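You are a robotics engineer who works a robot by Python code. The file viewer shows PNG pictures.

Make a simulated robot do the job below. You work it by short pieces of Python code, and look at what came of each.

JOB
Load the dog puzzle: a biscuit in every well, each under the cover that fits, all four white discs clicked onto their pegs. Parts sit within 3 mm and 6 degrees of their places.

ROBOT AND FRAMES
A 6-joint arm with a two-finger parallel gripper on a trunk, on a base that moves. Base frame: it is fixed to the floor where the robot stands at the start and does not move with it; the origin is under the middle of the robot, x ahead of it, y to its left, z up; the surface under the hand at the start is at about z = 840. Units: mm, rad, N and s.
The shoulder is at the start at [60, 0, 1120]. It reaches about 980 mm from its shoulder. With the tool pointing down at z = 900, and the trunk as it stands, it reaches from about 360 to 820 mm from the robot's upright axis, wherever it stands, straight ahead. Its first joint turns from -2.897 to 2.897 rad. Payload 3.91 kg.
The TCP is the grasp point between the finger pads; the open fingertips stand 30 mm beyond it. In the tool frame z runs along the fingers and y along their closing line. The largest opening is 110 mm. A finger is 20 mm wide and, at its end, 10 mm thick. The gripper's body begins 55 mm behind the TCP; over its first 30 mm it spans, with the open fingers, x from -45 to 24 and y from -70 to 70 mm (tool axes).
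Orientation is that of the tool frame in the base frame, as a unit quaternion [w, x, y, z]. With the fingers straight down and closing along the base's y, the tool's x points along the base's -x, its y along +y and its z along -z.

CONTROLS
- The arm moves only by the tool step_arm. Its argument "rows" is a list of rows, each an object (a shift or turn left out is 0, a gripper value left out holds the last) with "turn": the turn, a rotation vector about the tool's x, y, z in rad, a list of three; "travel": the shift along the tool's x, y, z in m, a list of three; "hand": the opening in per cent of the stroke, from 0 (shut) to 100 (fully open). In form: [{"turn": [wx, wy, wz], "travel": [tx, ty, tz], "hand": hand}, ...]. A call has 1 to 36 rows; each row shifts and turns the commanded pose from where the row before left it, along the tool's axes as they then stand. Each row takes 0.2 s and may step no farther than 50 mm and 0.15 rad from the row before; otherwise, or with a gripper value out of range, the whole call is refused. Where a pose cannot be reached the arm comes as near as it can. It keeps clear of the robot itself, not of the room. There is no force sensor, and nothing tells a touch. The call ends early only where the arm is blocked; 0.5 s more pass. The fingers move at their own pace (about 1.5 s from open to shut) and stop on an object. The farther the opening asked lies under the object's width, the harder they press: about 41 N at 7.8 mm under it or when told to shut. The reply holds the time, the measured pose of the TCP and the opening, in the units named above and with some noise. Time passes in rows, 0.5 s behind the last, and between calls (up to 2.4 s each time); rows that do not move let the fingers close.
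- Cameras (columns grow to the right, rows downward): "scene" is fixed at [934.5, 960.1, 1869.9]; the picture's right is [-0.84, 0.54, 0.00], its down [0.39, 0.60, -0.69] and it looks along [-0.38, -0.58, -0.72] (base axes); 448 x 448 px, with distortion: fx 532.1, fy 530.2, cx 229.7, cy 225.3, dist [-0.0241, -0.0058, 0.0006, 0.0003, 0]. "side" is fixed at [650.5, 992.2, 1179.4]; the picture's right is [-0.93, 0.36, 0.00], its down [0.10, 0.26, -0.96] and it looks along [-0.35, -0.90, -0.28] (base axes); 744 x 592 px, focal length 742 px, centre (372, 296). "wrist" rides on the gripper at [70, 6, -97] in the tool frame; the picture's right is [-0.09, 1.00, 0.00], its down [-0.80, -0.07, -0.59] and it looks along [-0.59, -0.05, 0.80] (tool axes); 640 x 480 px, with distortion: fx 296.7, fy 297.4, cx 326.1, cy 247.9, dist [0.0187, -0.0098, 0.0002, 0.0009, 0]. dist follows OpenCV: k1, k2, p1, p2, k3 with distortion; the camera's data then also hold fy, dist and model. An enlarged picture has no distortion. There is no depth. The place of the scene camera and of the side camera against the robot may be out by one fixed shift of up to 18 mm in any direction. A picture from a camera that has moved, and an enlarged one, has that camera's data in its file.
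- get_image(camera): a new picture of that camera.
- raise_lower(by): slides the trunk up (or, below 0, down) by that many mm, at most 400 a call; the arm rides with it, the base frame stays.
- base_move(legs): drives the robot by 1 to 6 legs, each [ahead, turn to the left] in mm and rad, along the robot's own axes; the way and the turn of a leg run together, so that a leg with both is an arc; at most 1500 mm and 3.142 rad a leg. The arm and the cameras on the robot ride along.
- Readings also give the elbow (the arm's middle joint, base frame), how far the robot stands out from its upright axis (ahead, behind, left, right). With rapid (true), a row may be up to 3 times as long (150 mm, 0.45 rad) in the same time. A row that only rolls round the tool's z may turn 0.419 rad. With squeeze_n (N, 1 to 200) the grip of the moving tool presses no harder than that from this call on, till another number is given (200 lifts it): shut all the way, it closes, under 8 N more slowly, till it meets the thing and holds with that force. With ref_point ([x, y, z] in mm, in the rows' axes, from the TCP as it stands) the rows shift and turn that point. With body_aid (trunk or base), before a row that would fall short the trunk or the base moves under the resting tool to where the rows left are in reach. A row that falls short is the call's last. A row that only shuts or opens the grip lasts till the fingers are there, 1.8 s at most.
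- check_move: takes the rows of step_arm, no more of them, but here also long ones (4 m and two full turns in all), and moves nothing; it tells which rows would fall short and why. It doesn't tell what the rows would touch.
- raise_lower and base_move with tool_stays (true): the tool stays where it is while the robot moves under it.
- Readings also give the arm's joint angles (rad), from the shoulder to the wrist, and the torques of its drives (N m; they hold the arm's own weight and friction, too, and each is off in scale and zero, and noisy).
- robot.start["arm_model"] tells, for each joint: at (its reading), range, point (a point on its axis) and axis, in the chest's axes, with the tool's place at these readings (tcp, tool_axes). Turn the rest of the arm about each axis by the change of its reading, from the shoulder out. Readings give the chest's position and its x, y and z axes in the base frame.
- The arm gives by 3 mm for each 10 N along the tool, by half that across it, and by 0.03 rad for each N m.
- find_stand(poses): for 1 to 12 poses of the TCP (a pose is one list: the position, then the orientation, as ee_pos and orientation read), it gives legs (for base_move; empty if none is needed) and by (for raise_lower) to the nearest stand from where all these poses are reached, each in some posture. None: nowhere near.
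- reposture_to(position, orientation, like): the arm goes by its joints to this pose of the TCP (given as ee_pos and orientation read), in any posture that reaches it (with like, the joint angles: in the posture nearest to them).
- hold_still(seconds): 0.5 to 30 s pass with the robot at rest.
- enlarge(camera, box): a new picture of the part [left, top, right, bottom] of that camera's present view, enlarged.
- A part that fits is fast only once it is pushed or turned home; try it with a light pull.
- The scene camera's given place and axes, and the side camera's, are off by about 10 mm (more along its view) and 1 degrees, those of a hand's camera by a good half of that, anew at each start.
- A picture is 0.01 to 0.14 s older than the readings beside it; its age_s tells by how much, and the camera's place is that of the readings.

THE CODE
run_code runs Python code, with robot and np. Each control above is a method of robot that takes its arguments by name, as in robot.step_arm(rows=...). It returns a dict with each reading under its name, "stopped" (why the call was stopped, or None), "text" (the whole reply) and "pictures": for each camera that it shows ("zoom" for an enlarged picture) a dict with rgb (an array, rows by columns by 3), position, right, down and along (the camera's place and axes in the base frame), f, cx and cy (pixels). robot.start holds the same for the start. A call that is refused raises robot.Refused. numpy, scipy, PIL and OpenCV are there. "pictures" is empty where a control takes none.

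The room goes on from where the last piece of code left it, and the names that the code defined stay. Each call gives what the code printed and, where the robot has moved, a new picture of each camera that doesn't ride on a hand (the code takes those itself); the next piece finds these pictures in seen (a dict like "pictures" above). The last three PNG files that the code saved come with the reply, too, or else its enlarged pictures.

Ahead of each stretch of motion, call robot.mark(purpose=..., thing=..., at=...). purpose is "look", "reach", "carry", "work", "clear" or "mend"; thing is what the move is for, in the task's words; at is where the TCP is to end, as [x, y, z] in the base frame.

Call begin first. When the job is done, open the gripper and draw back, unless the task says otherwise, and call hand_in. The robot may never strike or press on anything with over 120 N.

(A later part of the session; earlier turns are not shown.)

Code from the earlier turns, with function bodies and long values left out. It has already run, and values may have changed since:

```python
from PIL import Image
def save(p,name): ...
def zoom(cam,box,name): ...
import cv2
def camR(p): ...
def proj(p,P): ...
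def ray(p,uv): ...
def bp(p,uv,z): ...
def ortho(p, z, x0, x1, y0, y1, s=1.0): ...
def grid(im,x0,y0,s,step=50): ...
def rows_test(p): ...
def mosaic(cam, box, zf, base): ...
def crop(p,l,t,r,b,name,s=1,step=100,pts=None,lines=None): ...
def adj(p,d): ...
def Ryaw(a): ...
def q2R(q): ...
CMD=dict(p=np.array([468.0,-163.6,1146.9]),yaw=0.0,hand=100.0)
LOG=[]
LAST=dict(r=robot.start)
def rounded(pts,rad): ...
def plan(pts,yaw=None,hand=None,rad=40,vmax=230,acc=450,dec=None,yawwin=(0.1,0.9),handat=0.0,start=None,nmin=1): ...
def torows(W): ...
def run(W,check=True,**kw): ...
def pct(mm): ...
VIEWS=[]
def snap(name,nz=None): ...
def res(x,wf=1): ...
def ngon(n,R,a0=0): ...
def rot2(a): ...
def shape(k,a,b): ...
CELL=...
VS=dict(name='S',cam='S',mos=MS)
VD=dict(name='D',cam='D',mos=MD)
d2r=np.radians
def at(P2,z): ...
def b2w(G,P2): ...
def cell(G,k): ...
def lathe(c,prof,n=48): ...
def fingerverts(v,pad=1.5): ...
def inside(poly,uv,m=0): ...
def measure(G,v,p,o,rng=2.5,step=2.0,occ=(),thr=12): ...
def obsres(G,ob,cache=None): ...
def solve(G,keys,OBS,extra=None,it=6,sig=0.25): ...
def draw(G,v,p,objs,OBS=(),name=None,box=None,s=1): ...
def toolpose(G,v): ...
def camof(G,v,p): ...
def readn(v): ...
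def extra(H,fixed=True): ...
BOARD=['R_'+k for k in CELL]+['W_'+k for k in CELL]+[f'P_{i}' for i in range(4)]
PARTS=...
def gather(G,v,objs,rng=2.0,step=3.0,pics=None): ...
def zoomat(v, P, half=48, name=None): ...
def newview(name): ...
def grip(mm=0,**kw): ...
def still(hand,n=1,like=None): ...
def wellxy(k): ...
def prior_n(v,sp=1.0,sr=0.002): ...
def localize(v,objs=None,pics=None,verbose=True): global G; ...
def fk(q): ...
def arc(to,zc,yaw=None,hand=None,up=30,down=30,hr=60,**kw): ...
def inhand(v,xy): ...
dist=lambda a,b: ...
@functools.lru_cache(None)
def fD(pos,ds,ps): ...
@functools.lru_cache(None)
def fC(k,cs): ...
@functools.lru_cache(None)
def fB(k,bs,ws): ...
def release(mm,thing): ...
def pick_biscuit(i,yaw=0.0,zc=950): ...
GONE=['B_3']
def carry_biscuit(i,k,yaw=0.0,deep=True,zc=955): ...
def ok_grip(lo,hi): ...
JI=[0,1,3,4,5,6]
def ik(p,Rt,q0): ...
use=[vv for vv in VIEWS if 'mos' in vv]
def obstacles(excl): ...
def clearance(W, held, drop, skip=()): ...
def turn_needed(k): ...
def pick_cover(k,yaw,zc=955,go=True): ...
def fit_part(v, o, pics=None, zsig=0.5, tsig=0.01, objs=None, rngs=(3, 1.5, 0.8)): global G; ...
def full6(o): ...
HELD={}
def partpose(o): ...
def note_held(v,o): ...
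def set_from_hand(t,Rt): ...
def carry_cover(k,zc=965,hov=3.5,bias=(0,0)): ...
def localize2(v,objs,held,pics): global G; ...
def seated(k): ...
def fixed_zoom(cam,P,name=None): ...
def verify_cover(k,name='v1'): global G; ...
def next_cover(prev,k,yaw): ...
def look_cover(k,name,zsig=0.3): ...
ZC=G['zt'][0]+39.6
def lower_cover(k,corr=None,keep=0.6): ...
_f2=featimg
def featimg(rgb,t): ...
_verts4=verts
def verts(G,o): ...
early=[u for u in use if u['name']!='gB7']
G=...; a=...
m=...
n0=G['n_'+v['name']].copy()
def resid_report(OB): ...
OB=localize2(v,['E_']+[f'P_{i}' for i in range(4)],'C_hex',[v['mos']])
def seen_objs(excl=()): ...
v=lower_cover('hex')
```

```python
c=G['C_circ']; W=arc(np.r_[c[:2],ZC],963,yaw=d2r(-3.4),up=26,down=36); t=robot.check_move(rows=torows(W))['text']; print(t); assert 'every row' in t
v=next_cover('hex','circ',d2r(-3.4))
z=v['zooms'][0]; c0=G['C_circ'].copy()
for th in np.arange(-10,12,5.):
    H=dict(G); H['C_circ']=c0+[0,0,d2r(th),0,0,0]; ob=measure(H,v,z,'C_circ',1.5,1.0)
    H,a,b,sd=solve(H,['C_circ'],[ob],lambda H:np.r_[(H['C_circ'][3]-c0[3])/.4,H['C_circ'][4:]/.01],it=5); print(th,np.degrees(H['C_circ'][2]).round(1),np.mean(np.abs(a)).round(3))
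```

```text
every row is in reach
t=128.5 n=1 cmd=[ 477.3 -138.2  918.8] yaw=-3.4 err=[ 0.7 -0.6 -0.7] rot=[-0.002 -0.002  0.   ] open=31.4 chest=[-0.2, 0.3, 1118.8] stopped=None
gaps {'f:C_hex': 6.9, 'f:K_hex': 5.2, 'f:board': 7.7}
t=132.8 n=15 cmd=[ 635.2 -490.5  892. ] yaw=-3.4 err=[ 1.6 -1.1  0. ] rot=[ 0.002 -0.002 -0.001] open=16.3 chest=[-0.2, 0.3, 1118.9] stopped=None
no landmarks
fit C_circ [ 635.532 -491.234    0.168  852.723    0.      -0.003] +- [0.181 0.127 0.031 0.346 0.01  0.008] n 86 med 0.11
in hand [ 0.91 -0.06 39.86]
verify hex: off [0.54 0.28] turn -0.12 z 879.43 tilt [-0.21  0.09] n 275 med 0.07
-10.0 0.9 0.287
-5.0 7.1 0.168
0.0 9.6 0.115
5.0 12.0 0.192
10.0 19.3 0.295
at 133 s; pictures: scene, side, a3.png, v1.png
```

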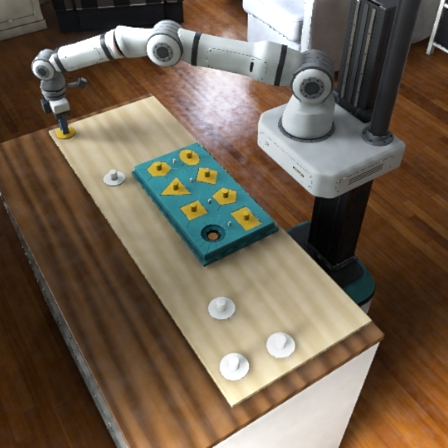

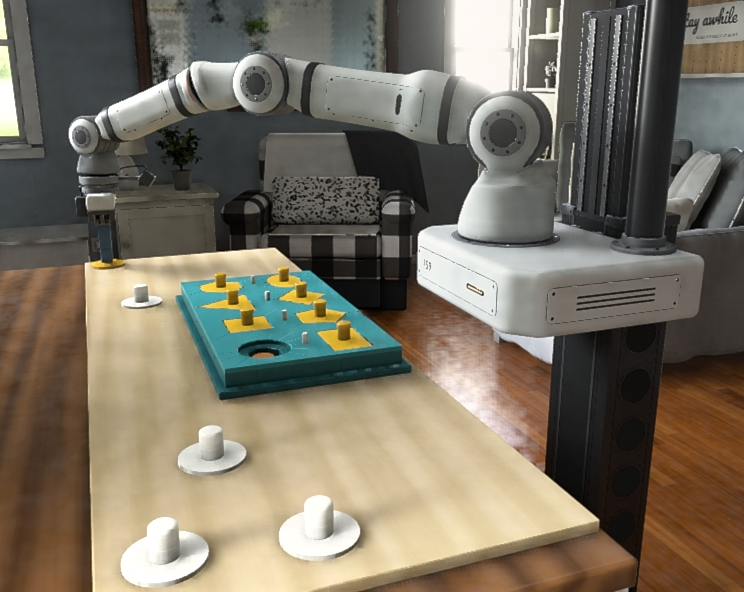

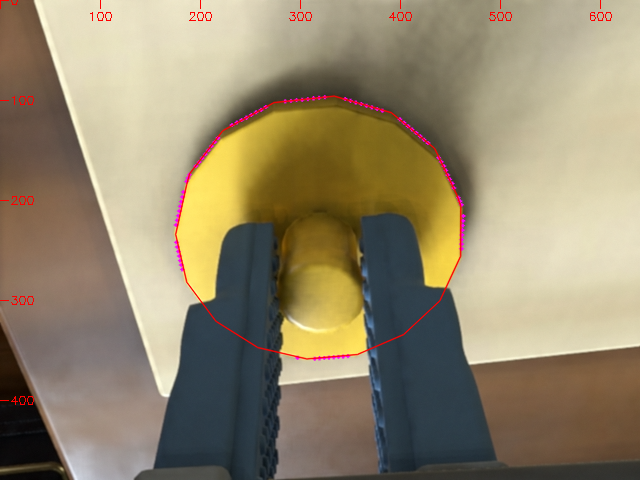

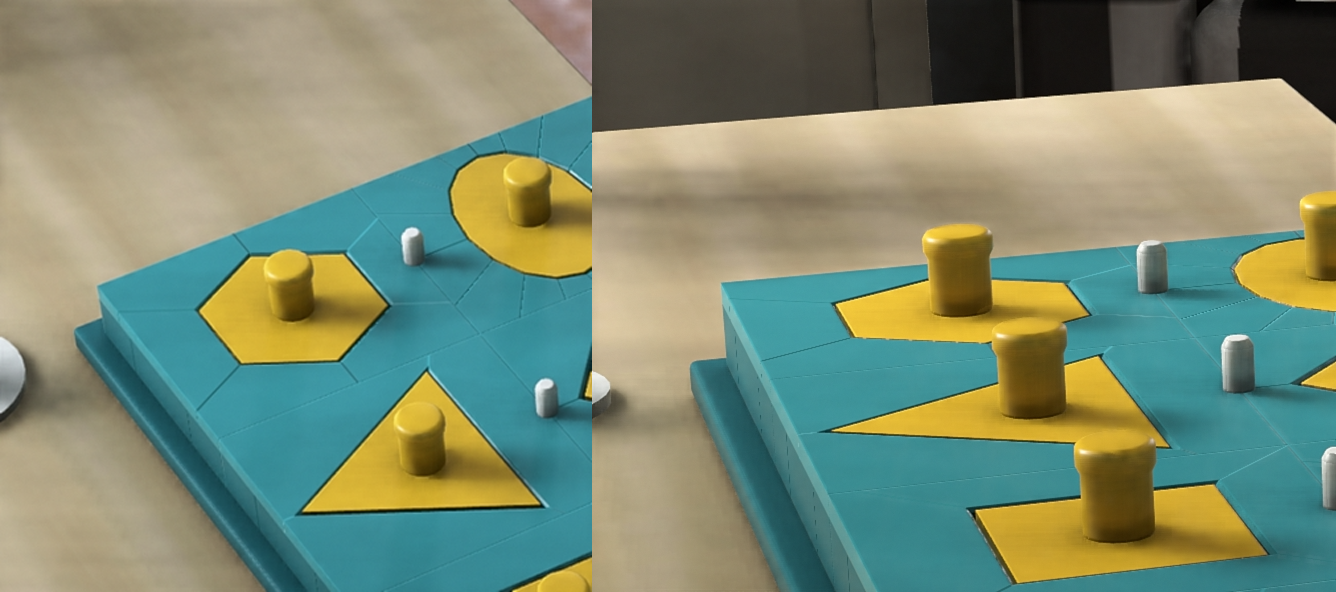

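```python
v=carry_cover('circ',hov=5.2,zc=968)
```

```text
gaps {'h:board': 5.2}
t=137.3 n=20 cmd=[478.7 161.8 928.6] yaw=-13.0 err=[ 0.2 -1.2 -2. ] rot=[0.    0.    0.004] open=16.3 chest=[-0.1, 0.3, 1118.9] stopped=None
loc hCcirc [ 0.304 -1.185 -1.343  0.001  0.001  0.006] +- [0.12 0.09 0.14] n 230 med 0.08
fit C_circ [477.847 160.794   0.026 887.654  -0.     -0.004] +- [0.171 0.14  0.036 0.279 0.01  0.009] n 86 med 0.24
part moved in hand [-0.181  0.022  0.019  0.233  0.001 -0.003]
in hand [ 1.09 -0.08 39.62]
circ: off [ 0.1  -1.13] turn -1.45 deg, above ledge 8.25, tilt [-0.03 -0.24]
at 137 s; pictures: scene, side, a1.png, a2.png
```

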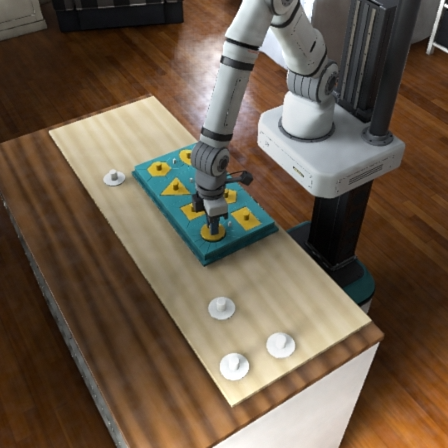

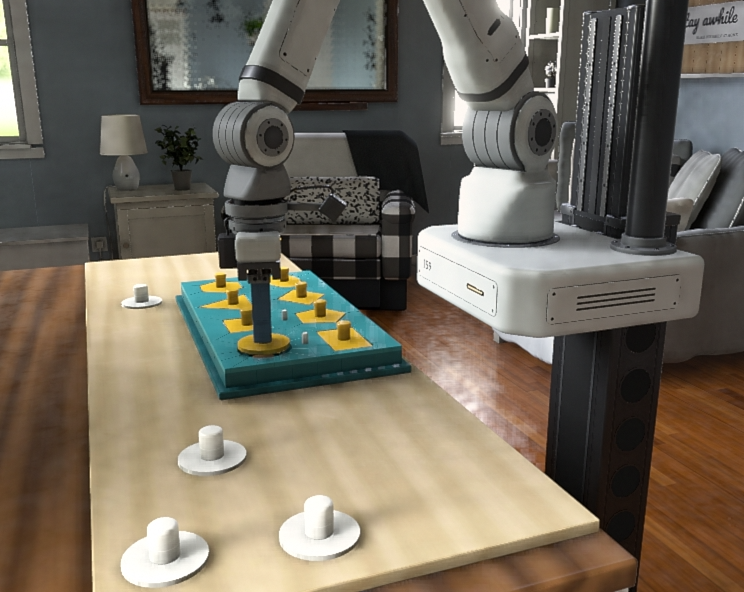

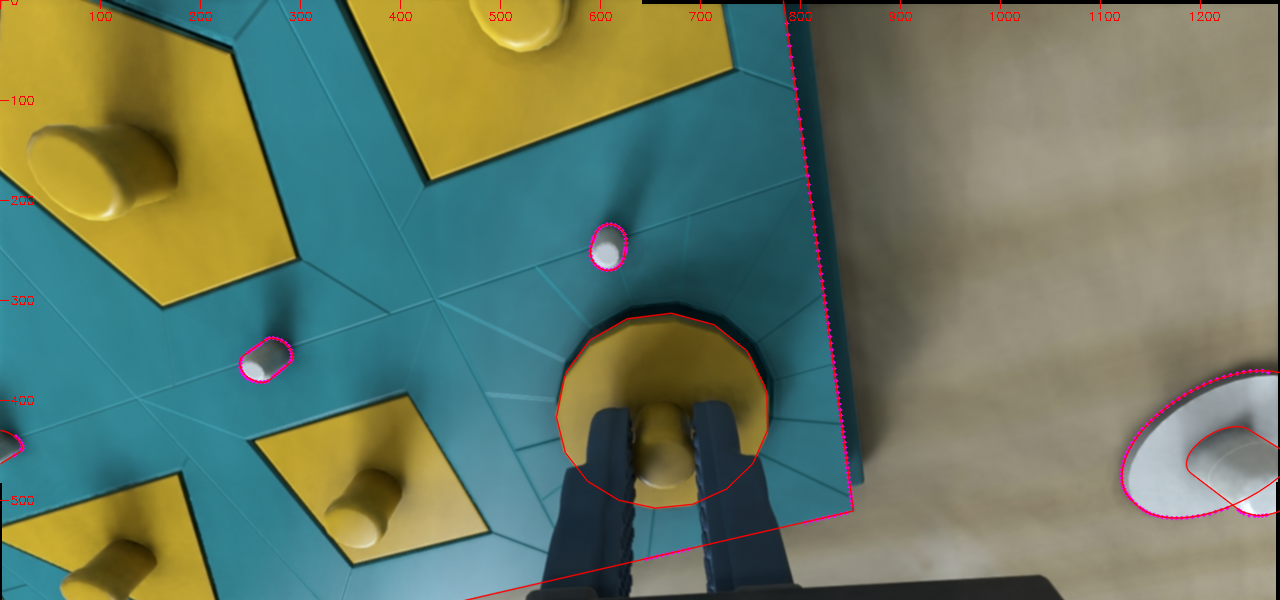

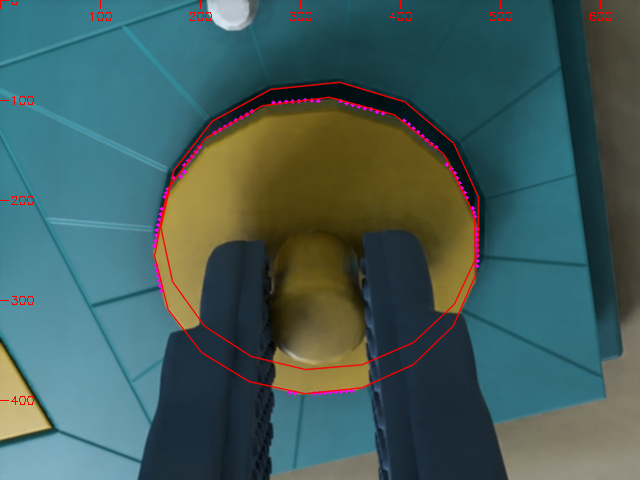

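```python
G['C_circ'][2]=0.012
v=lower_cover('circ')
```

```text
corr [-0.3   0.69] down 9.1
t=138.4 n=4 cmd=[478.4 162.5 919.5] yaw=-13.7 err=[ 0.2 -1.4 -1.1] rot=[ 0.     0.002 -0.002] open=16.3 chest=[-0.6, 0.3, 1118.9] stopped=None
loc sCcirc42 [-0.038 -0.191 -0.291  0.002  0.001 -0.   ] +- [0.12 0.08 0.17] n 207 med 0.08
circ: off [-0.55  0.63] above ledge 0.22; torques [0.89, -17.68, 0.11, -4.54, 0.24, 0.24, 0.06] [0.09, -15.91, 0.09, -3.97, 0.12, 0.24, 0.14]
at 138 s; pictures: scene, side, s1.png
```

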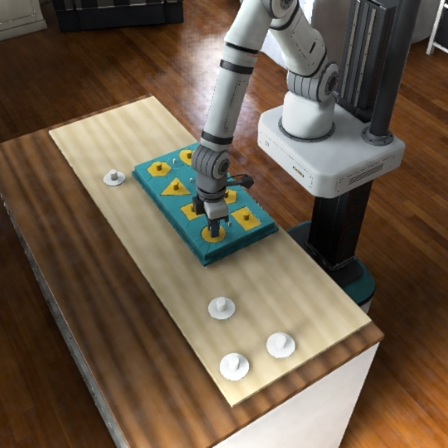

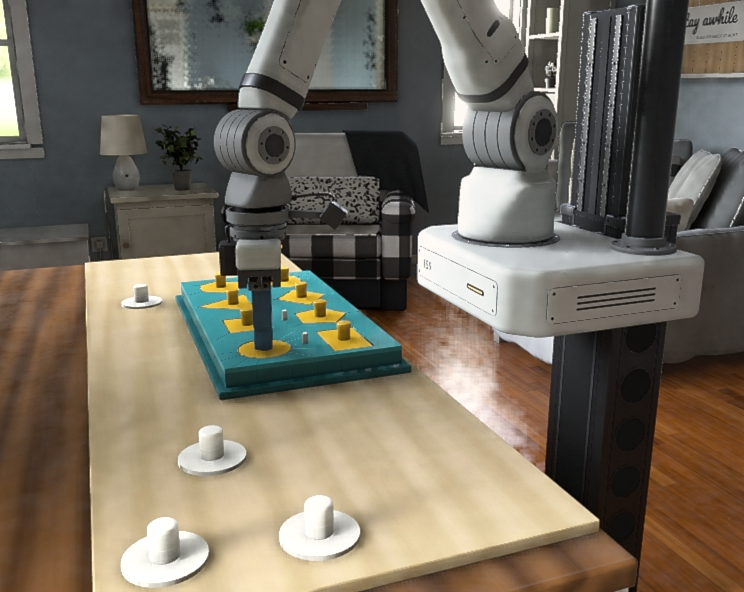

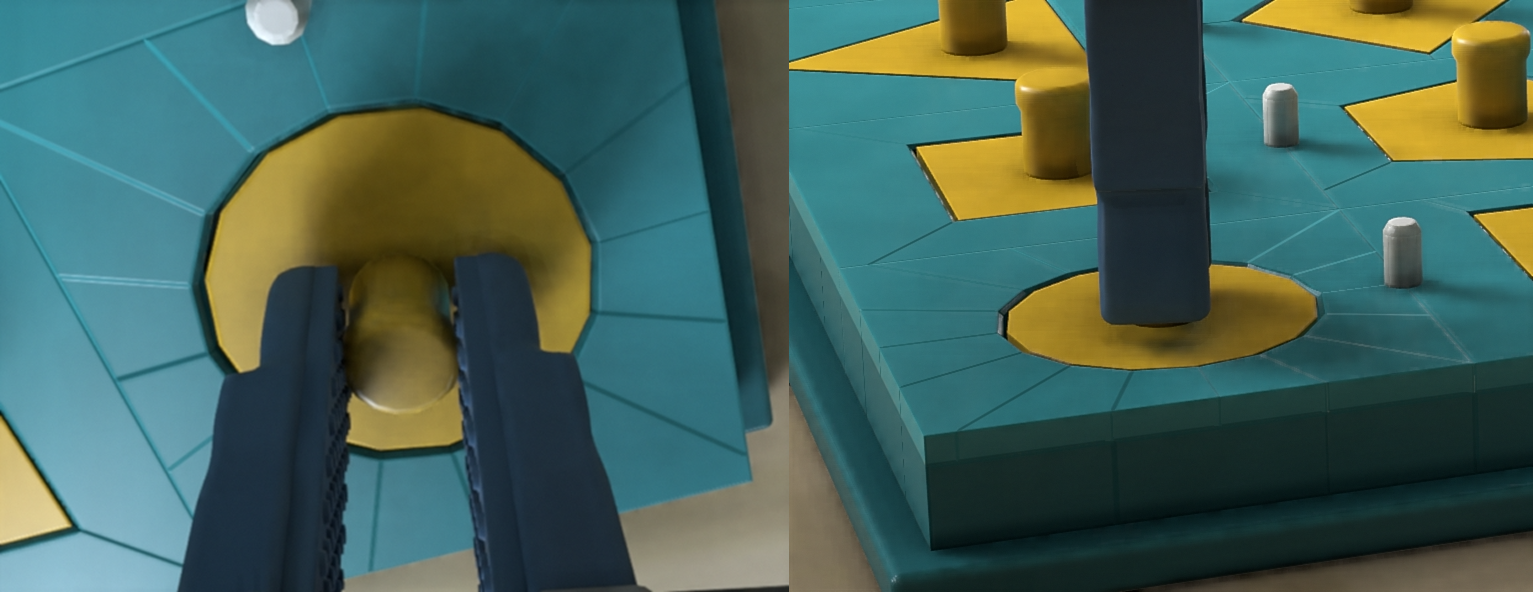

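```python
ZD=G['zt'][0]+37.0
def pick_disc(i,yaw=0.0,zc=968,up=26):
    o=f'D_{i}'; c=G[o]; tgt=np.r_[c[:2],ZD]
    W=arc(tgt,zc,yaw=yaw,hand=pct(38),up=up,down=40,handat=0.2)
    cl=clearance(W,o,None); print('gaps',cl); assert all(g>2 for g in cl.values())
    robot.mark(purpose='reach',thing='white disc',at=tgt.tolist())
    W+=still(0,like=W[-1]); run(W,squeeze_n=200); ok_grip(17,24)
    v=newview('g'+o); v['mos']=mosaic('wrist',[0,0,640,300],2,v['full'])
    try: localize2(v,seen_objs((o,f'H_{i}')),o,[v['mos']])
    except ValueError: print('no landmarks')
    full6(o); z=zoomat(v,np.r_[G[o][:2],857],46)
    OB=fit_part(v,o,pics=[z],zsig=0.4); note_held(v,o); draw(G,v,z,[o,f'H_{i}'],OB,name='a3')
    return v
release(31,'round cover'); seated('circ')
v=pick_disc(3,yaw=0.0,zc=963)
verify_cover('circ')
```

```text
t=139.0 n=1 cmd=[478.4 162.5 919.5] yaw=-13.7 err=[ 0.7  0.6 -3.2] rot=[ 0.     0.002 -0.002] open=31.3 chest=[-0.2, 0.3, 1118.8] stopped=None
gaps {'f:C_circ': 7.4, 'f:K_circ': 4.6, 'f:board': 8.3}
t=142.9 n=15 cmd=[627.3 492.6 889.4] yaw=0.0 err=[-0.8  0.3 -1.7] rot=[-0.002 -0.002 -0.004] open=20.5 chest=[-0.1, 0.4, 1118.8] stopped=None
loc gD_3 [-0.706  0.661 -1.429 -0.002 -0.    -0.004] +- [0.14 0.23 0.36] n 81 med 0.07
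fit D_3 [627.666 493.084 852.29   -0.     -0.001] +- [0.201 0.147 0.349 0.01  0.008] n 60 med 0.05
in hand [-1.11 -0.1  35.66]
verify circ: off [0.15 0.91] turn 1.24 z 879.73 tilt [-0.59  0.2 ] n 167 med 0.06
at 143 s; pictures: scene, side, a3.png, v1.png
```

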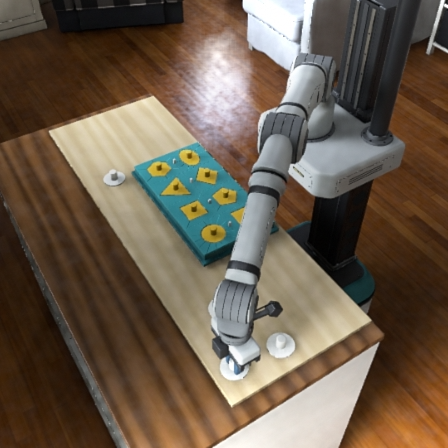

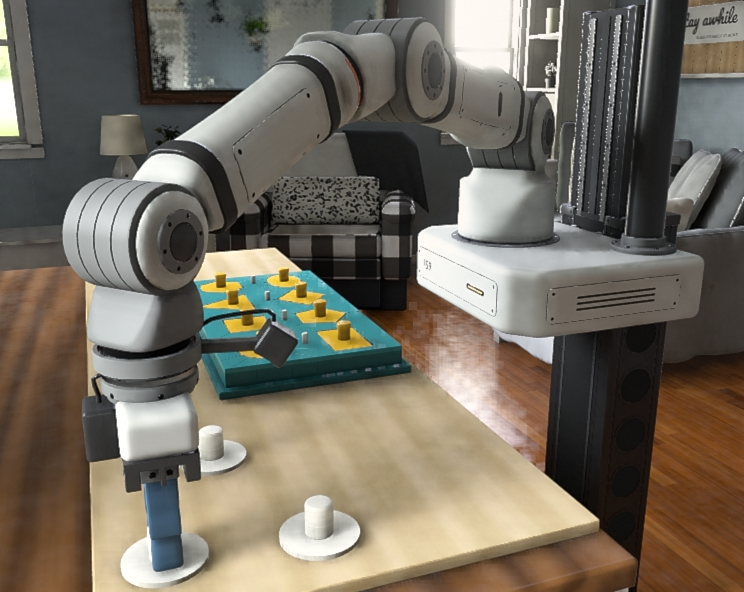

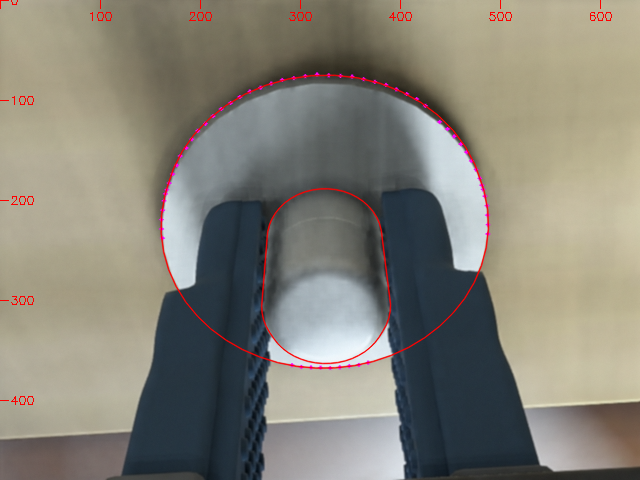

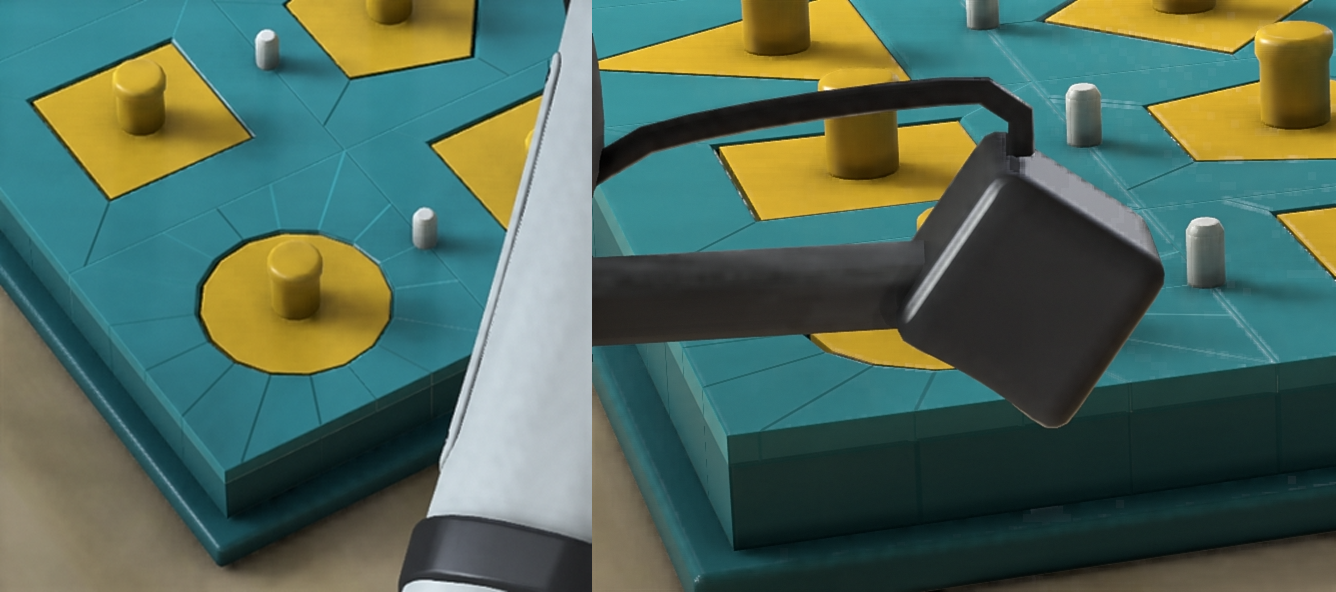

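```python
def pegxy(j): return b2w(G,[0,(-150+100*j)*G['bdim'][2]])[0]+G['pegoff'][:2]
ZTOP=884.9; ZPEG=897.5
def carry_disc(i,j,zc=975,hov=4.5):
    o=f'D_{i}'; d=Ryaw(0)@HELD['p']; tgt=np.r_[pegxy(j)-[0.3,-0.2],ZPEG+hov]-d
    W=arc(tgt,zc,yaw=0.0,up=45,down=22,dec=220)
    cl=clearance(W,o,HELD['p'][2]); print('gaps',cl); assert all(g>3 for g in cl.values())
    robot.mark(purpose='carry',thing='white disc',at=tgt.tolist())
    run(W)
    v=newview('h'+o); v['mos']=mosaic('wrist',[0,0,640,300],2,v['full']); zoomat(v,np.r_[pegxy(j),900],48)
    v['pd']=fixed_zoom('side',np.r_[pegxy(j),895]); v['ps']=fixed_zoom('scene',np.r_[pegxy(j),895])
    return v
v=carry_disc(3,3)
set_from_hand(*toolpose(G,v))
OB=localize2(v,[x for x in seen_objs(('D_3','H_3')) if x!='P_3'],'D_3',[v['mos']]); resid_report(OB); set_from_hand(*toolpose(G,v)); print(G['D_3'],G['D_3'][:2]-pegxy(3))
draw(G,v,v['mos'],['E_','D_3','P_2']+['T_'+k for k in CELL],OB,name='a1'); draw(G,VD,v['pd'],['D_3','P_3','P_2'],name='a2',s=1.5);
```

```text
gaps {'h:K_rect': 8.0, 'h:K_circ': 11.5, 'h:P_3': 11.2, 'f:P_3': 12.2}
t=146.2 n=15 cmd=[426.3 162.2 937.7] yaw=0.0 err=[-0.6 -0.  -0.2] rot=[-0.002 -0.002 -0.004] open=20.5 chest=[-0.4, 0.3, 1118.9] stopped=None
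loc hD_3 [-0.643  0.549 -0.212 -0.001 -0.    -0.003] +- [0.17 0.13 0.21] n 159 med 0.04
{'E_': (89, -0.0, 0.02), 'P_1': (36, -0.05, 0.11), 'P_2': (34, 0.11, 0.14)}
[426.802 162.634 901.788   0.001  -0.001] [-0.929  0.718]
at 146 s; pictures: scene, side, a1.png, a2.png
```

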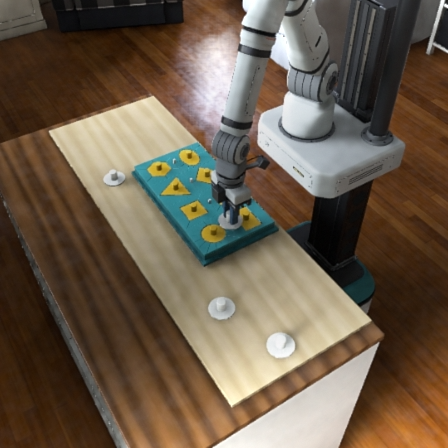

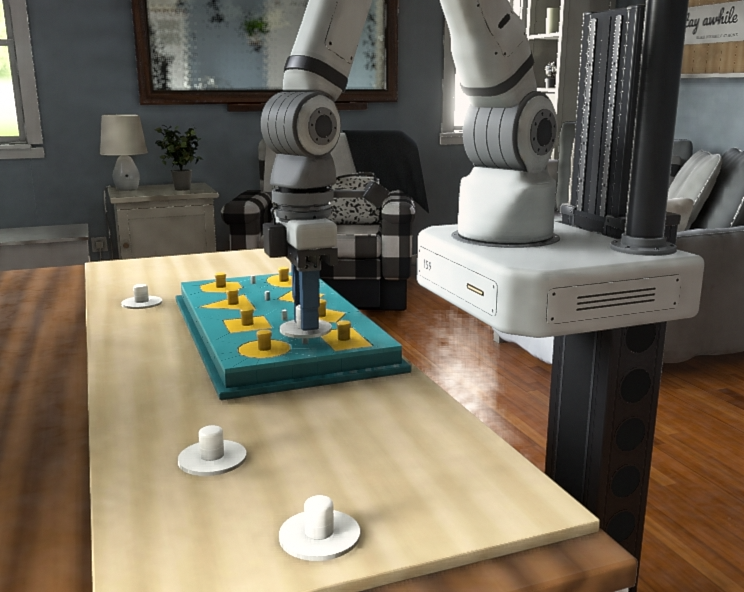

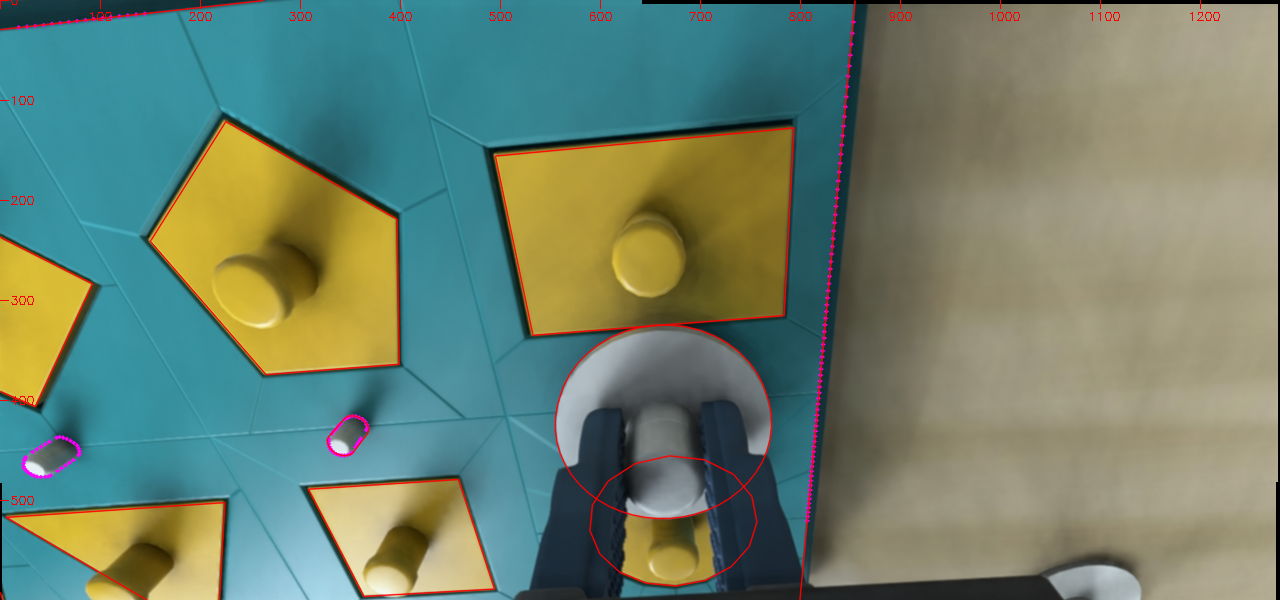

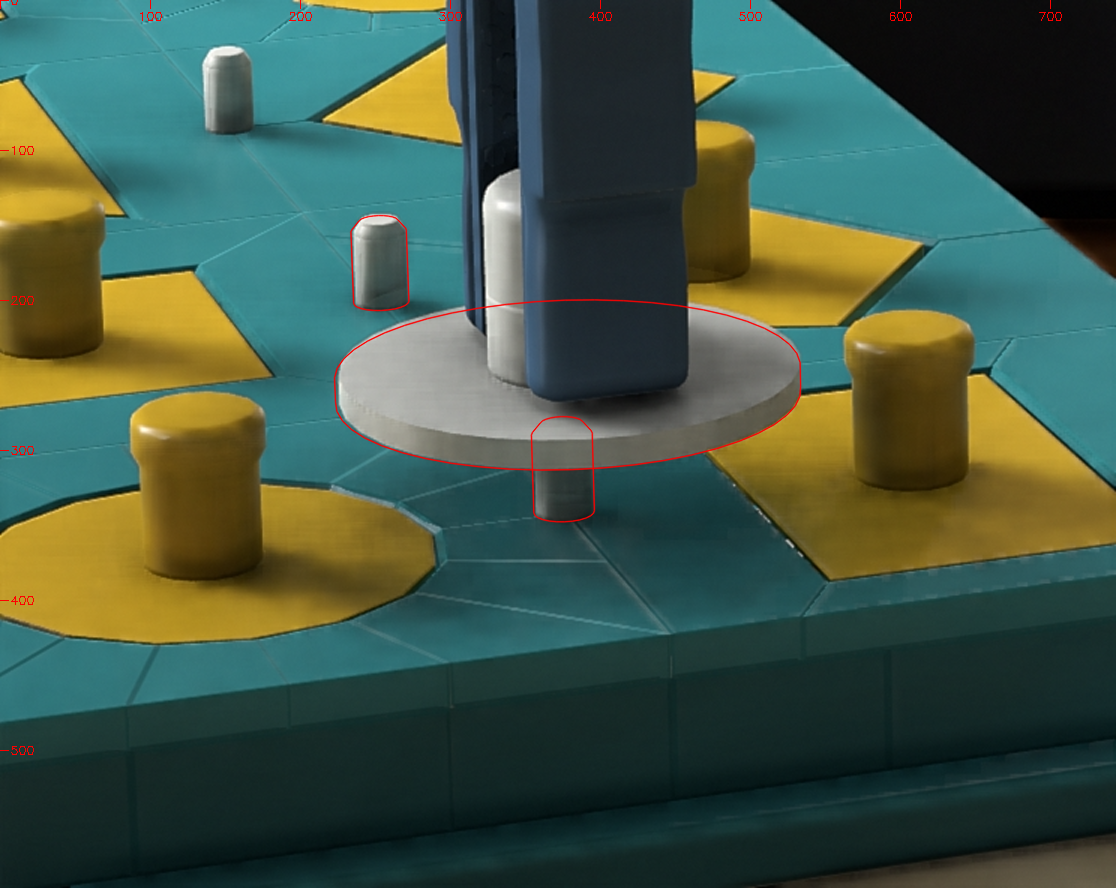

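```python
byname={u['name']:u for u in VIEWS}
sets={'hChex':('C_hex',['hex','circ']),'sChex39':('C_hex',['hex','circ']),'hCcirc':('C_circ',['circ']),'sCcirc42':('C_circ',['circ']),'hD_3':('D_3',[])}
heldV={}
for nm,(o,_) in sets.items():
    heldV[nm]=None
def disc_occ(u):
    t,Rt=toolpose(G,u); c=t+Rt@[0,0,37]; return lathe(c[:2],[(38,c[2]-3),(38,c[2]+8),(14,c[2]+32)],16)
_verts5=verts; XOCC={}
def verts(G,o):
    if o[0]=='X': return XOCC[o]
    return _verts5(G,o)
for rng in (1.5,0.8):
    OB=[]
    for nm,(held,skip) in sets.items():
        u=byname[nm]; XOCC['X_h']=disc_occ(u)
        kn=['K_'+k for k in CELL if k not in skip]
        for o in ['E_']+[f'P_{i}' for i in range(4)]+['T_'+k for k in CELL if k not in skip]:
            ob=measure(G,u,u['mos'],o,rng,2.0,occ=['X_h']+kn+([f'P_{i}' for i in range(4)] if o[0]!='P' else []))
            if ob: OB.append(ob)
    C0={k:G['C_'+k].copy() for k in CELL}; S0_={k:G['s_'+k].copy() for k in CELL}
    def ex(H):
        r=[prior_n(byname[nm])(H) for nm in sets]
        for k in CELL:
            c=H['C_'+k]; r.append(np.r_[(c[:2]-C0[k][:2])/0.4,(c[2]-C0[k][2])/0.01,(c[3]-879.5)/0.1,c[4:]/0.001,(H['s_'+k]-S0_[k])/0.3])
        return np.concatenate(r)
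    G,a,b,sd=solve(G,['n_'+nm for nm in sets]+['C_'+k for k in CELL]+['s_'+k for k in CELL],OB,ex,it=3)
print(len(a),np.median(np.abs(a)))
for k in CELL: print(k,(G['C_'+k][:2]-wellxy(k)).round(2),np.degrees(turn_needed(k)).round(2),G['s_'+k])
print(G['n_hD_3']); set_from_hand(*toolpose(G,v)); pred=G['D_3'].copy(); print('pred',pred[:2]-pegxy(3),pred[2])
def disc_edges(v,o,rng=1.0):
    OB=[]
    for vv,p in ((v,v['zooms'][0]),(VD,v['pd']),(VS,v['ps'])):
        for j,F in enumerate(fingerverts(v)): XOCC[f'X_{j}']=F
        if '_fD' not in p:
            a=p['rgb'].astype(np.float32); mx=a.max(2); mn=a.min(2); p['_fD']=cv2.GaussianBlur(-(mx-mn)/(mx+25)*300,(0,0),0.7)
        ob=measure(G,vv,p,o,rng,1.5,occ=['X_0','X_1','X_2']+['K_'+k for k in CELL])
        if ob: OB.append(ob)
    return OB
OB=disc_edges(v,'D_3')
H,a,b,sd=solve(G,['D_3'],OB,lambda H:np.r_[(H['D_3'][2]-pred[2])/.5,(H['D_3'][3:]-pred[3:])/.01],it=3)
print('fit',H['D_3'][:2]-pegxy(3),H['D_3'][2:],sd,[len(ob['I']) for ob in OB],np.median(np.abs(a)))
```

```text
2263 0.025475652873466183
ell [ 0.58 -0.05] -0.12 [26.064 40.019]
dia [-0.61 -0.06] -0.06 [35.293 43.062]
pent [ 0.77 -0.06] 0.25 [36.104  0.   ]
rect [0.78 0.62] 0.13 [23.572 37.098]
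hex [0.54 0.28] -0.12 [34.384  0.   ]
tri [ 0.13 -0.6 ] -0.03 [48.236  0.   ]
sq [0.   0.57] 0.42 [27.076  0.   ]
circ [0.15 0.91] 1.24 [30.803  0.   ]
[-0.652  0.551 -0.151 -0.001 -0.    -0.003]
pred [-0.935  0.71 ] 901.849310604847
fit [-1.123  0.616] [902.144  -0.008   0.002] {'D_3': array([0.096, 0.126, 0.116, 0.005, 0.005])} [54, 79, 71] 0.10352894164187185
at 146 s; pictures: none, as the robot has not moved
```

```python
def landmarks(j):
    return ['E_']+[f'P_{i}' for i in range(4) if i!=j and i not in DONEPEG]+['T_'+k for k in CELL]
DONEPEG={}
def localize3(v,j):
    global G
    for rng in (3,1.5,0.8):
        XOCC['X_h']=disc_occ(v); occ=['X_h']+['K_'+k for k in CELL]+[f'{t}_{i}' for i in DONEPEG.values() for t in 'DH']
        OB=[ob for o in landmarks(j) if (ob:=measure(G,v,v['mos'],o,rng,2.0,occ=occ+([f'P_{i}' for i in range(4)] if o[0]!='P' else [])))]
        G,a,b,sd=solve(G,['n_'+v['name']],OB,prior_n(v),it=3)
    print('loc',v['name'],G['n_'+v['name']].round(4),'n',len(a),'med',np.median(np.abs(a)).round(2)); return OB
def look_disc(i,j,name,zg=None,pic='s1',v=None):
    global G
    o=f'D_{i}'
    if v is None:
        v=newview(name+str(len(VIEWS))); v['mos']=mosaic('wrist',[0,0,640,300],2,v['full']); zoomat(v,np.r_[pegxy(j),888],48)
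        v['pd']=fixed_zoom('side',np.r_[pegxy(j),893]); v['ps']=fixed_zoom('scene',np.r_[pegxy(j),893])
    localize3(v,j); set_from_hand(*toolpose(G,v)); pred=G[o].copy()
    if zg is not None: G[o][2]=zg
    for rng in (3,1.5,0.8):
        OB=disc_edges(v,o,rng); G,a,b,sd=solve(G,[o],OB,lambda H:H[o][3:]/.02,it=3)
    t,Rt=toolpose(G,v)
    print(f"by hand: off {(pred[:2]-pegxy(j)).round(2)} gap {pred[2]-ZTOP:.2f} | seen: off {(G[o][:2]-pegxy(j)).round(2)} gap {G[o][2]-ZTOP:.2f} tilt {np.degrees(G[o][3:]).round(2)} | tcp z {t[2]:.2f} cmd {CMD['p'][2]:.2f} tq {LAST['r']['joint torques']}")
    a=draw(G,v,v['zooms'][0],[o],name=None); Image.fromarray(np.hstack([cv2.resize(a,(789,592),interpolation=cv2.INTER_CUBIC),v['pd']['rgb']])).save(pic+'.png')
    v['pred']=pred; return v
def zrows(dzs,e=(0,0),hand=None):
    return [dict(p=CMD['p']+np.r_[e,dz],yaw=CMD['yaw'],hand=CMD['hand'] if hand is None else hand) for dz in dzs]
robot.mark(purpose='work',thing='white disc',at=[426.8,161.8,913])
h=901.9-885.6
run(zrows([-h*g for g in (.06,.2,.4,.65,.88,1)],e=(0.55,-0.45)))
print(LOG[-2][1]['joint torques'])
v=look_disc(3,3,'on')
```

```text
t=147.8 n=6 cmd=[426.9 161.8 921.4] yaw=0.0 err=[ 0.5 -1.3 -0.9] rot=[-0.002  0.    -0.004] open=20.5 chest=[-0.2, 0.3, 1118.8] stopped=None
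[0.64, -15.88, 0.21, -3.86, 0.21, 0.18, 0.11]
loc on45 [ 0.053  0.311 -0.503 -0.001  0.001 -0.004] n 442 med 0.02
by hand: off [0.28 0.03] gap 0.30 | seen: off [0.1  0.15] gap 0.57 tilt [-0.68  0.16] | tcp z 920.86 cmd 921.36 tq [0.4, -16.93, 0.17, -4.8, 0.23, -0.2, 0.09]
at 148 s; pictures: scene, side, s1.png
```

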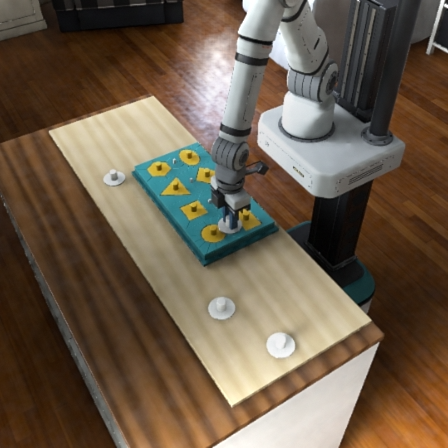

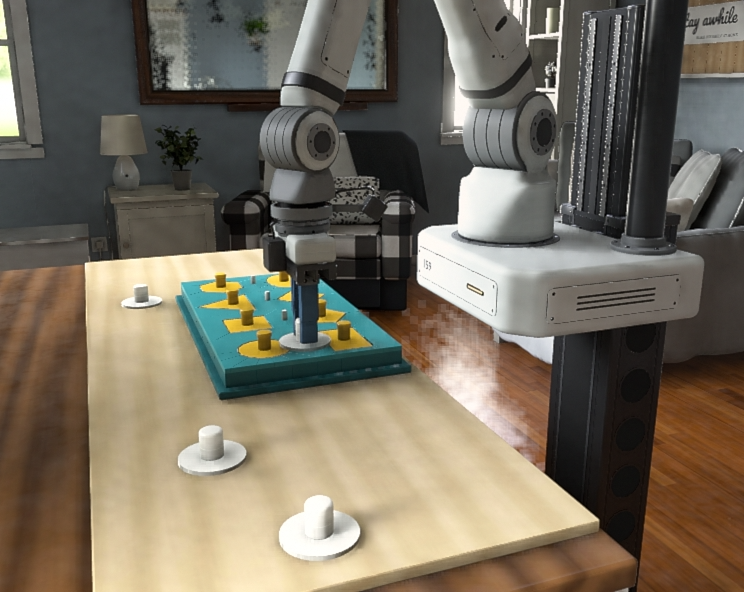

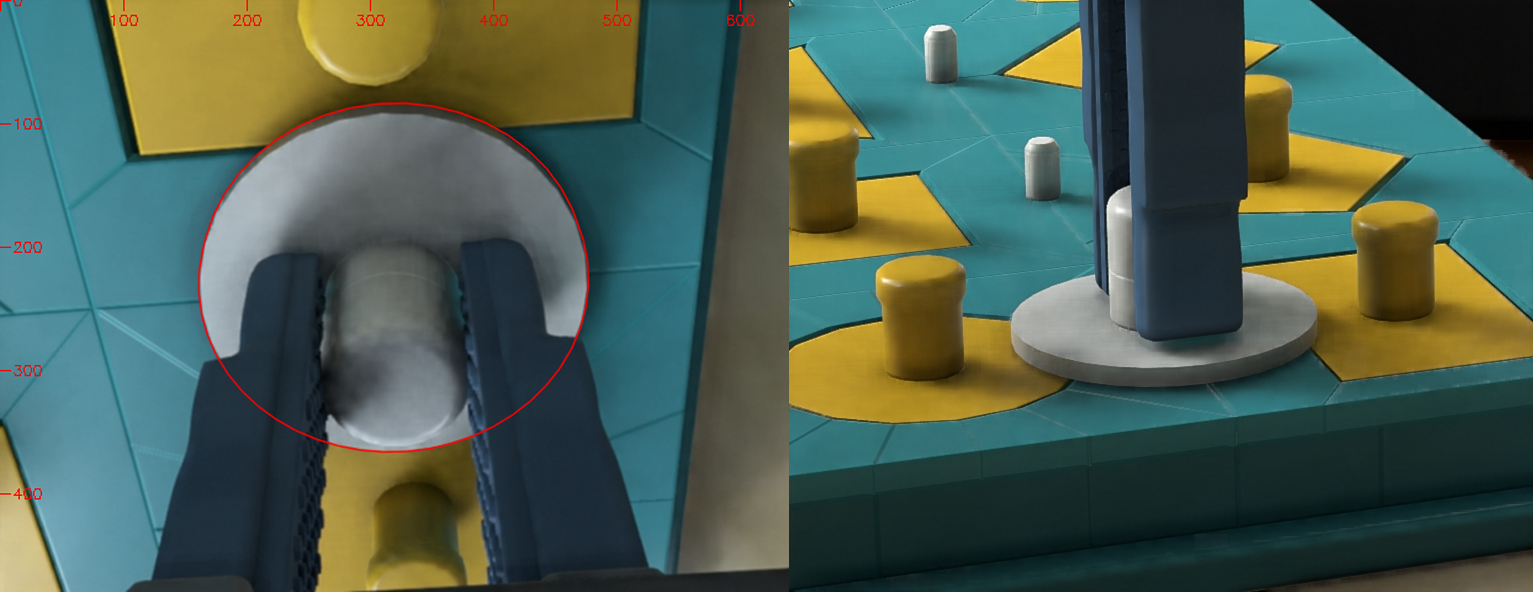

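```python
ZSEAT=920.86-0.4
robot.mark(purpose='work',thing='white disc',at=[426.9,161.8,ZSEAT])
d=CMD['p'][2]-(ZSEAT-7.5)
run(zrows([-d*g for g in (.3,.65,1)]))
v=look_disc(3,3,'press',zg=885)
```

```text
t=148.5 n=3 cmd=[426.9 161.8 913. ] yaw=0.0 err=[ 0.4 -1.4  7.4] rot=[ 0.    -0.002 -0.004] open=20.5 chest=[-0.8, -0.4, 1120.0] stopped=None
loc press46 [-0.062  0.213  7.782  0.    -0.001 -0.003] n 441 med 0.02
by hand: off [ 0.23 -0.03] gap 0.18 | seen: off [0.05 0.11] gap 0.36 tilt [-0.6   0.07] | tcp z 920.74 cmd 912.96 tq [0.46, -7.38, 0.12, -1.02, 0.25, -0.23, 0.07]
at 149 s; pictures: scene, side, s1.png
```

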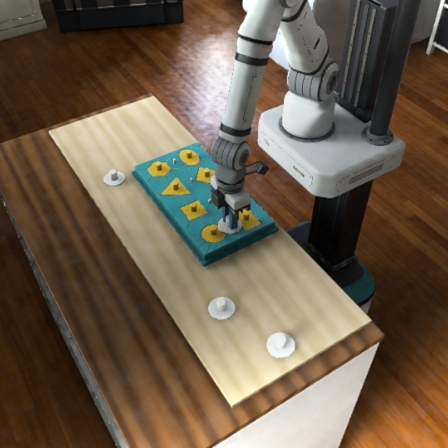

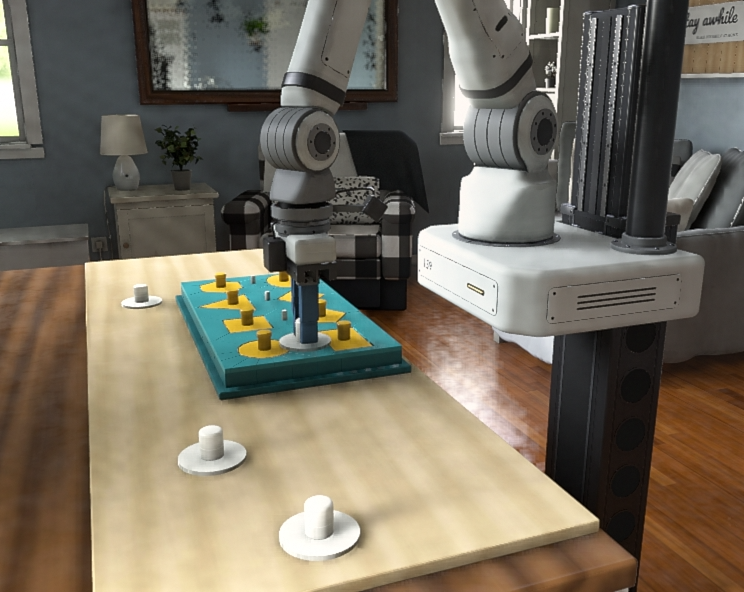

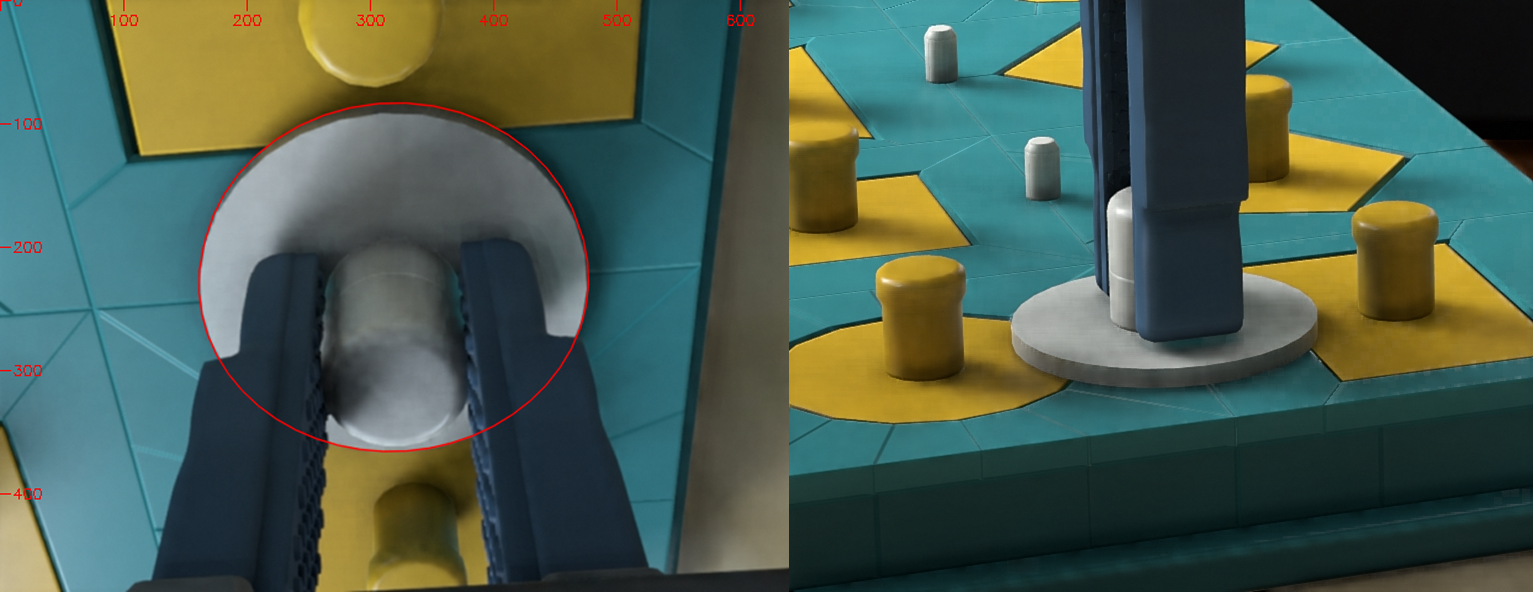

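```python
ZSEAT=920.8
robot.mark(purpose='work',thing='white disc',at=[426.9,161.8,ZSEAT+1.8])
d=ZSEAT+1.9-CMD['p'][2]
run(zrows([d*g for g in (.35,.7,.9,1)]))
v=look_disc(3,3,'pull',zg=885.5)
```

```text
t=149.4 n=4 cmd=[426.9 161.8 922.7] yaw=0.0 err=[ 0.5 -1.3 -2.2] rot=[ 0.     0.    -0.004] open=20.5 chest=[-1.4, -0.1, 1118.8] stopped=None
loc pull47 [-0.014  0.234 -1.943  0.     0.    -0.003] n 442 med 0.02
by hand: off [ 0.23 -0.01] gap 0.19 | seen: off [0.05 0.1 ] gap 0.36 tilt [-0.63  0.17] | tcp z 920.76 cmd 922.70 tq [-0.16, -16.92, 0.12, -5.73, 0.45, 0.0, 0.04]
at 149 s; pictures: scene, side, s1.png
```

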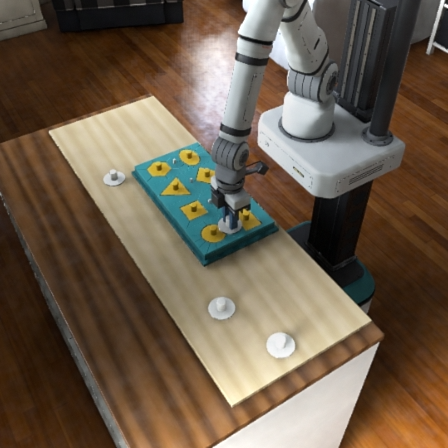

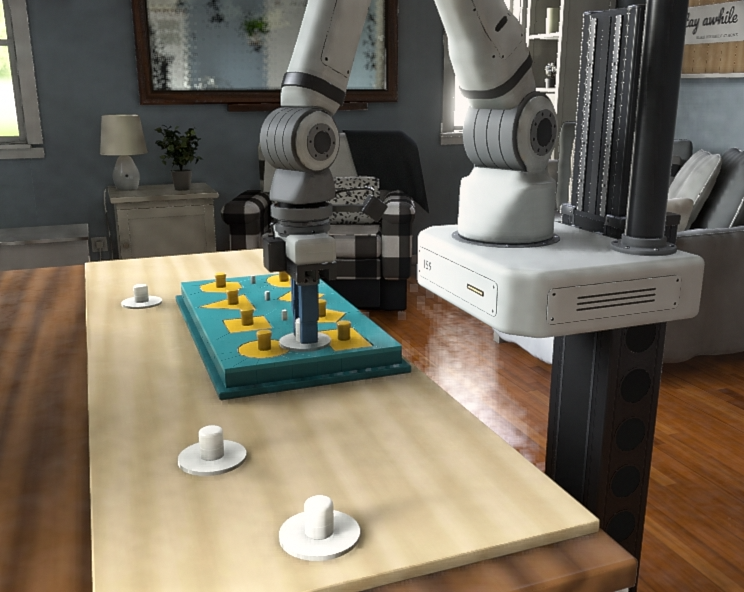

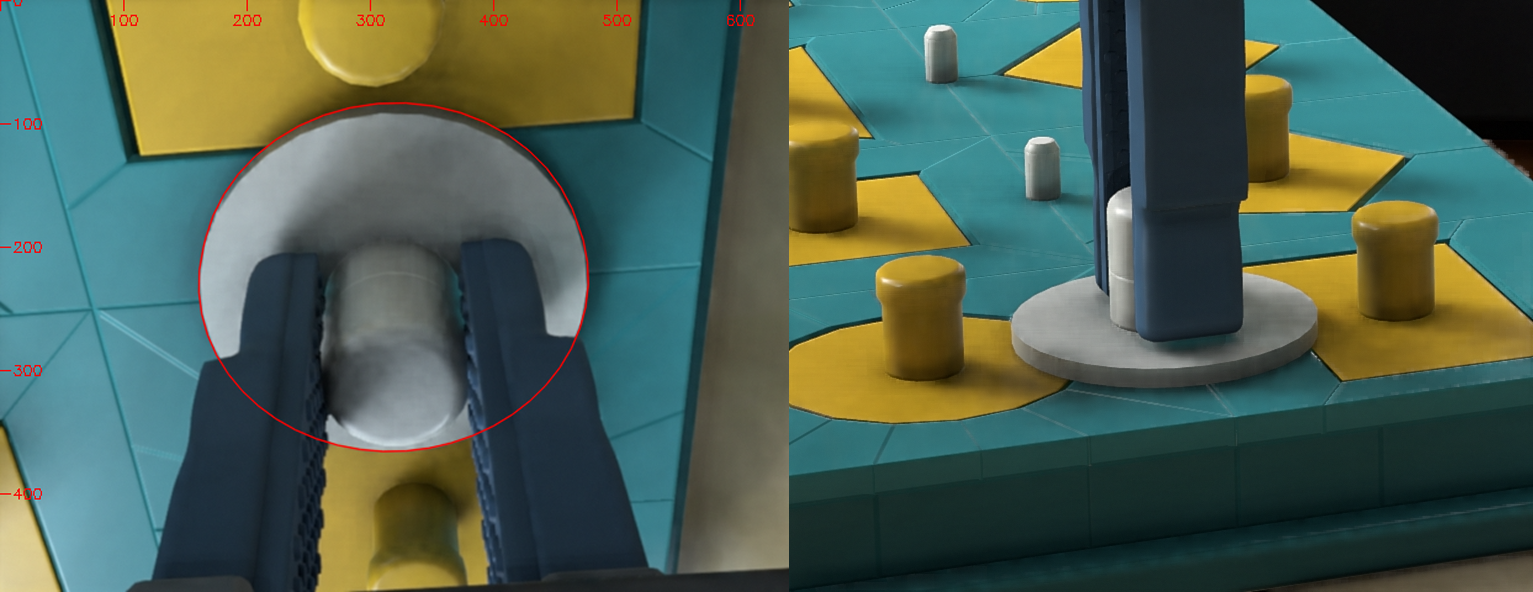

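```python
run(zrows([0.8,1.5]))
v=look_disc(3,3,'pull',zg=885.5)
def extF(r,r0):
    q=np.array(r['joint angles']); J=np.array([(fk(q+1e-5*np.eye(7)[i])[0]-fk(q)[0])/1e-5/1000 for i in JI])
    d=(np.array(r['joint torques'])-r0['joint torques'])[JI]
    return -np.linalg.lstsq(J,d,rcond=None)[0]
r0=byname['hD_3']['read']
for u in VIEWS[-4:]: print(u['name'],extF(u['read'],r0).round(1))
```

```text
t=149.9 n=2 cmd=[426.9 161.8 924.2] yaw=0.0 err=[ 0.5 -1.3 -3.7] rot=[ 0.     0.    -0.004] open=20.5 chest=[-1.1, -0.2, 1119.0] stopped=None
loc pull48 [ 0.005  0.222 -3.438  0.     0.    -0.003] n 442 med 0.02
by hand: off [ 0.24 -0.03] gap 0.20 | seen: off [0.06 0.09] gap 0.37 tilt [-0.65  0.15] | tcp z 920.76 cmd 924.20 tq [0.1, -17.71, 0.16, -5.74, 0.4, -0.23, 0.08]
on45 [-0.9 -1.  -1.9]
press46 [-1.7 -1.2 22.2]
pull47 [-1.7 -3.  -1.4]
pull48 [-1.6 -2.2 -3.4]
at 150 s; pictures: scene, side, s1.png
```

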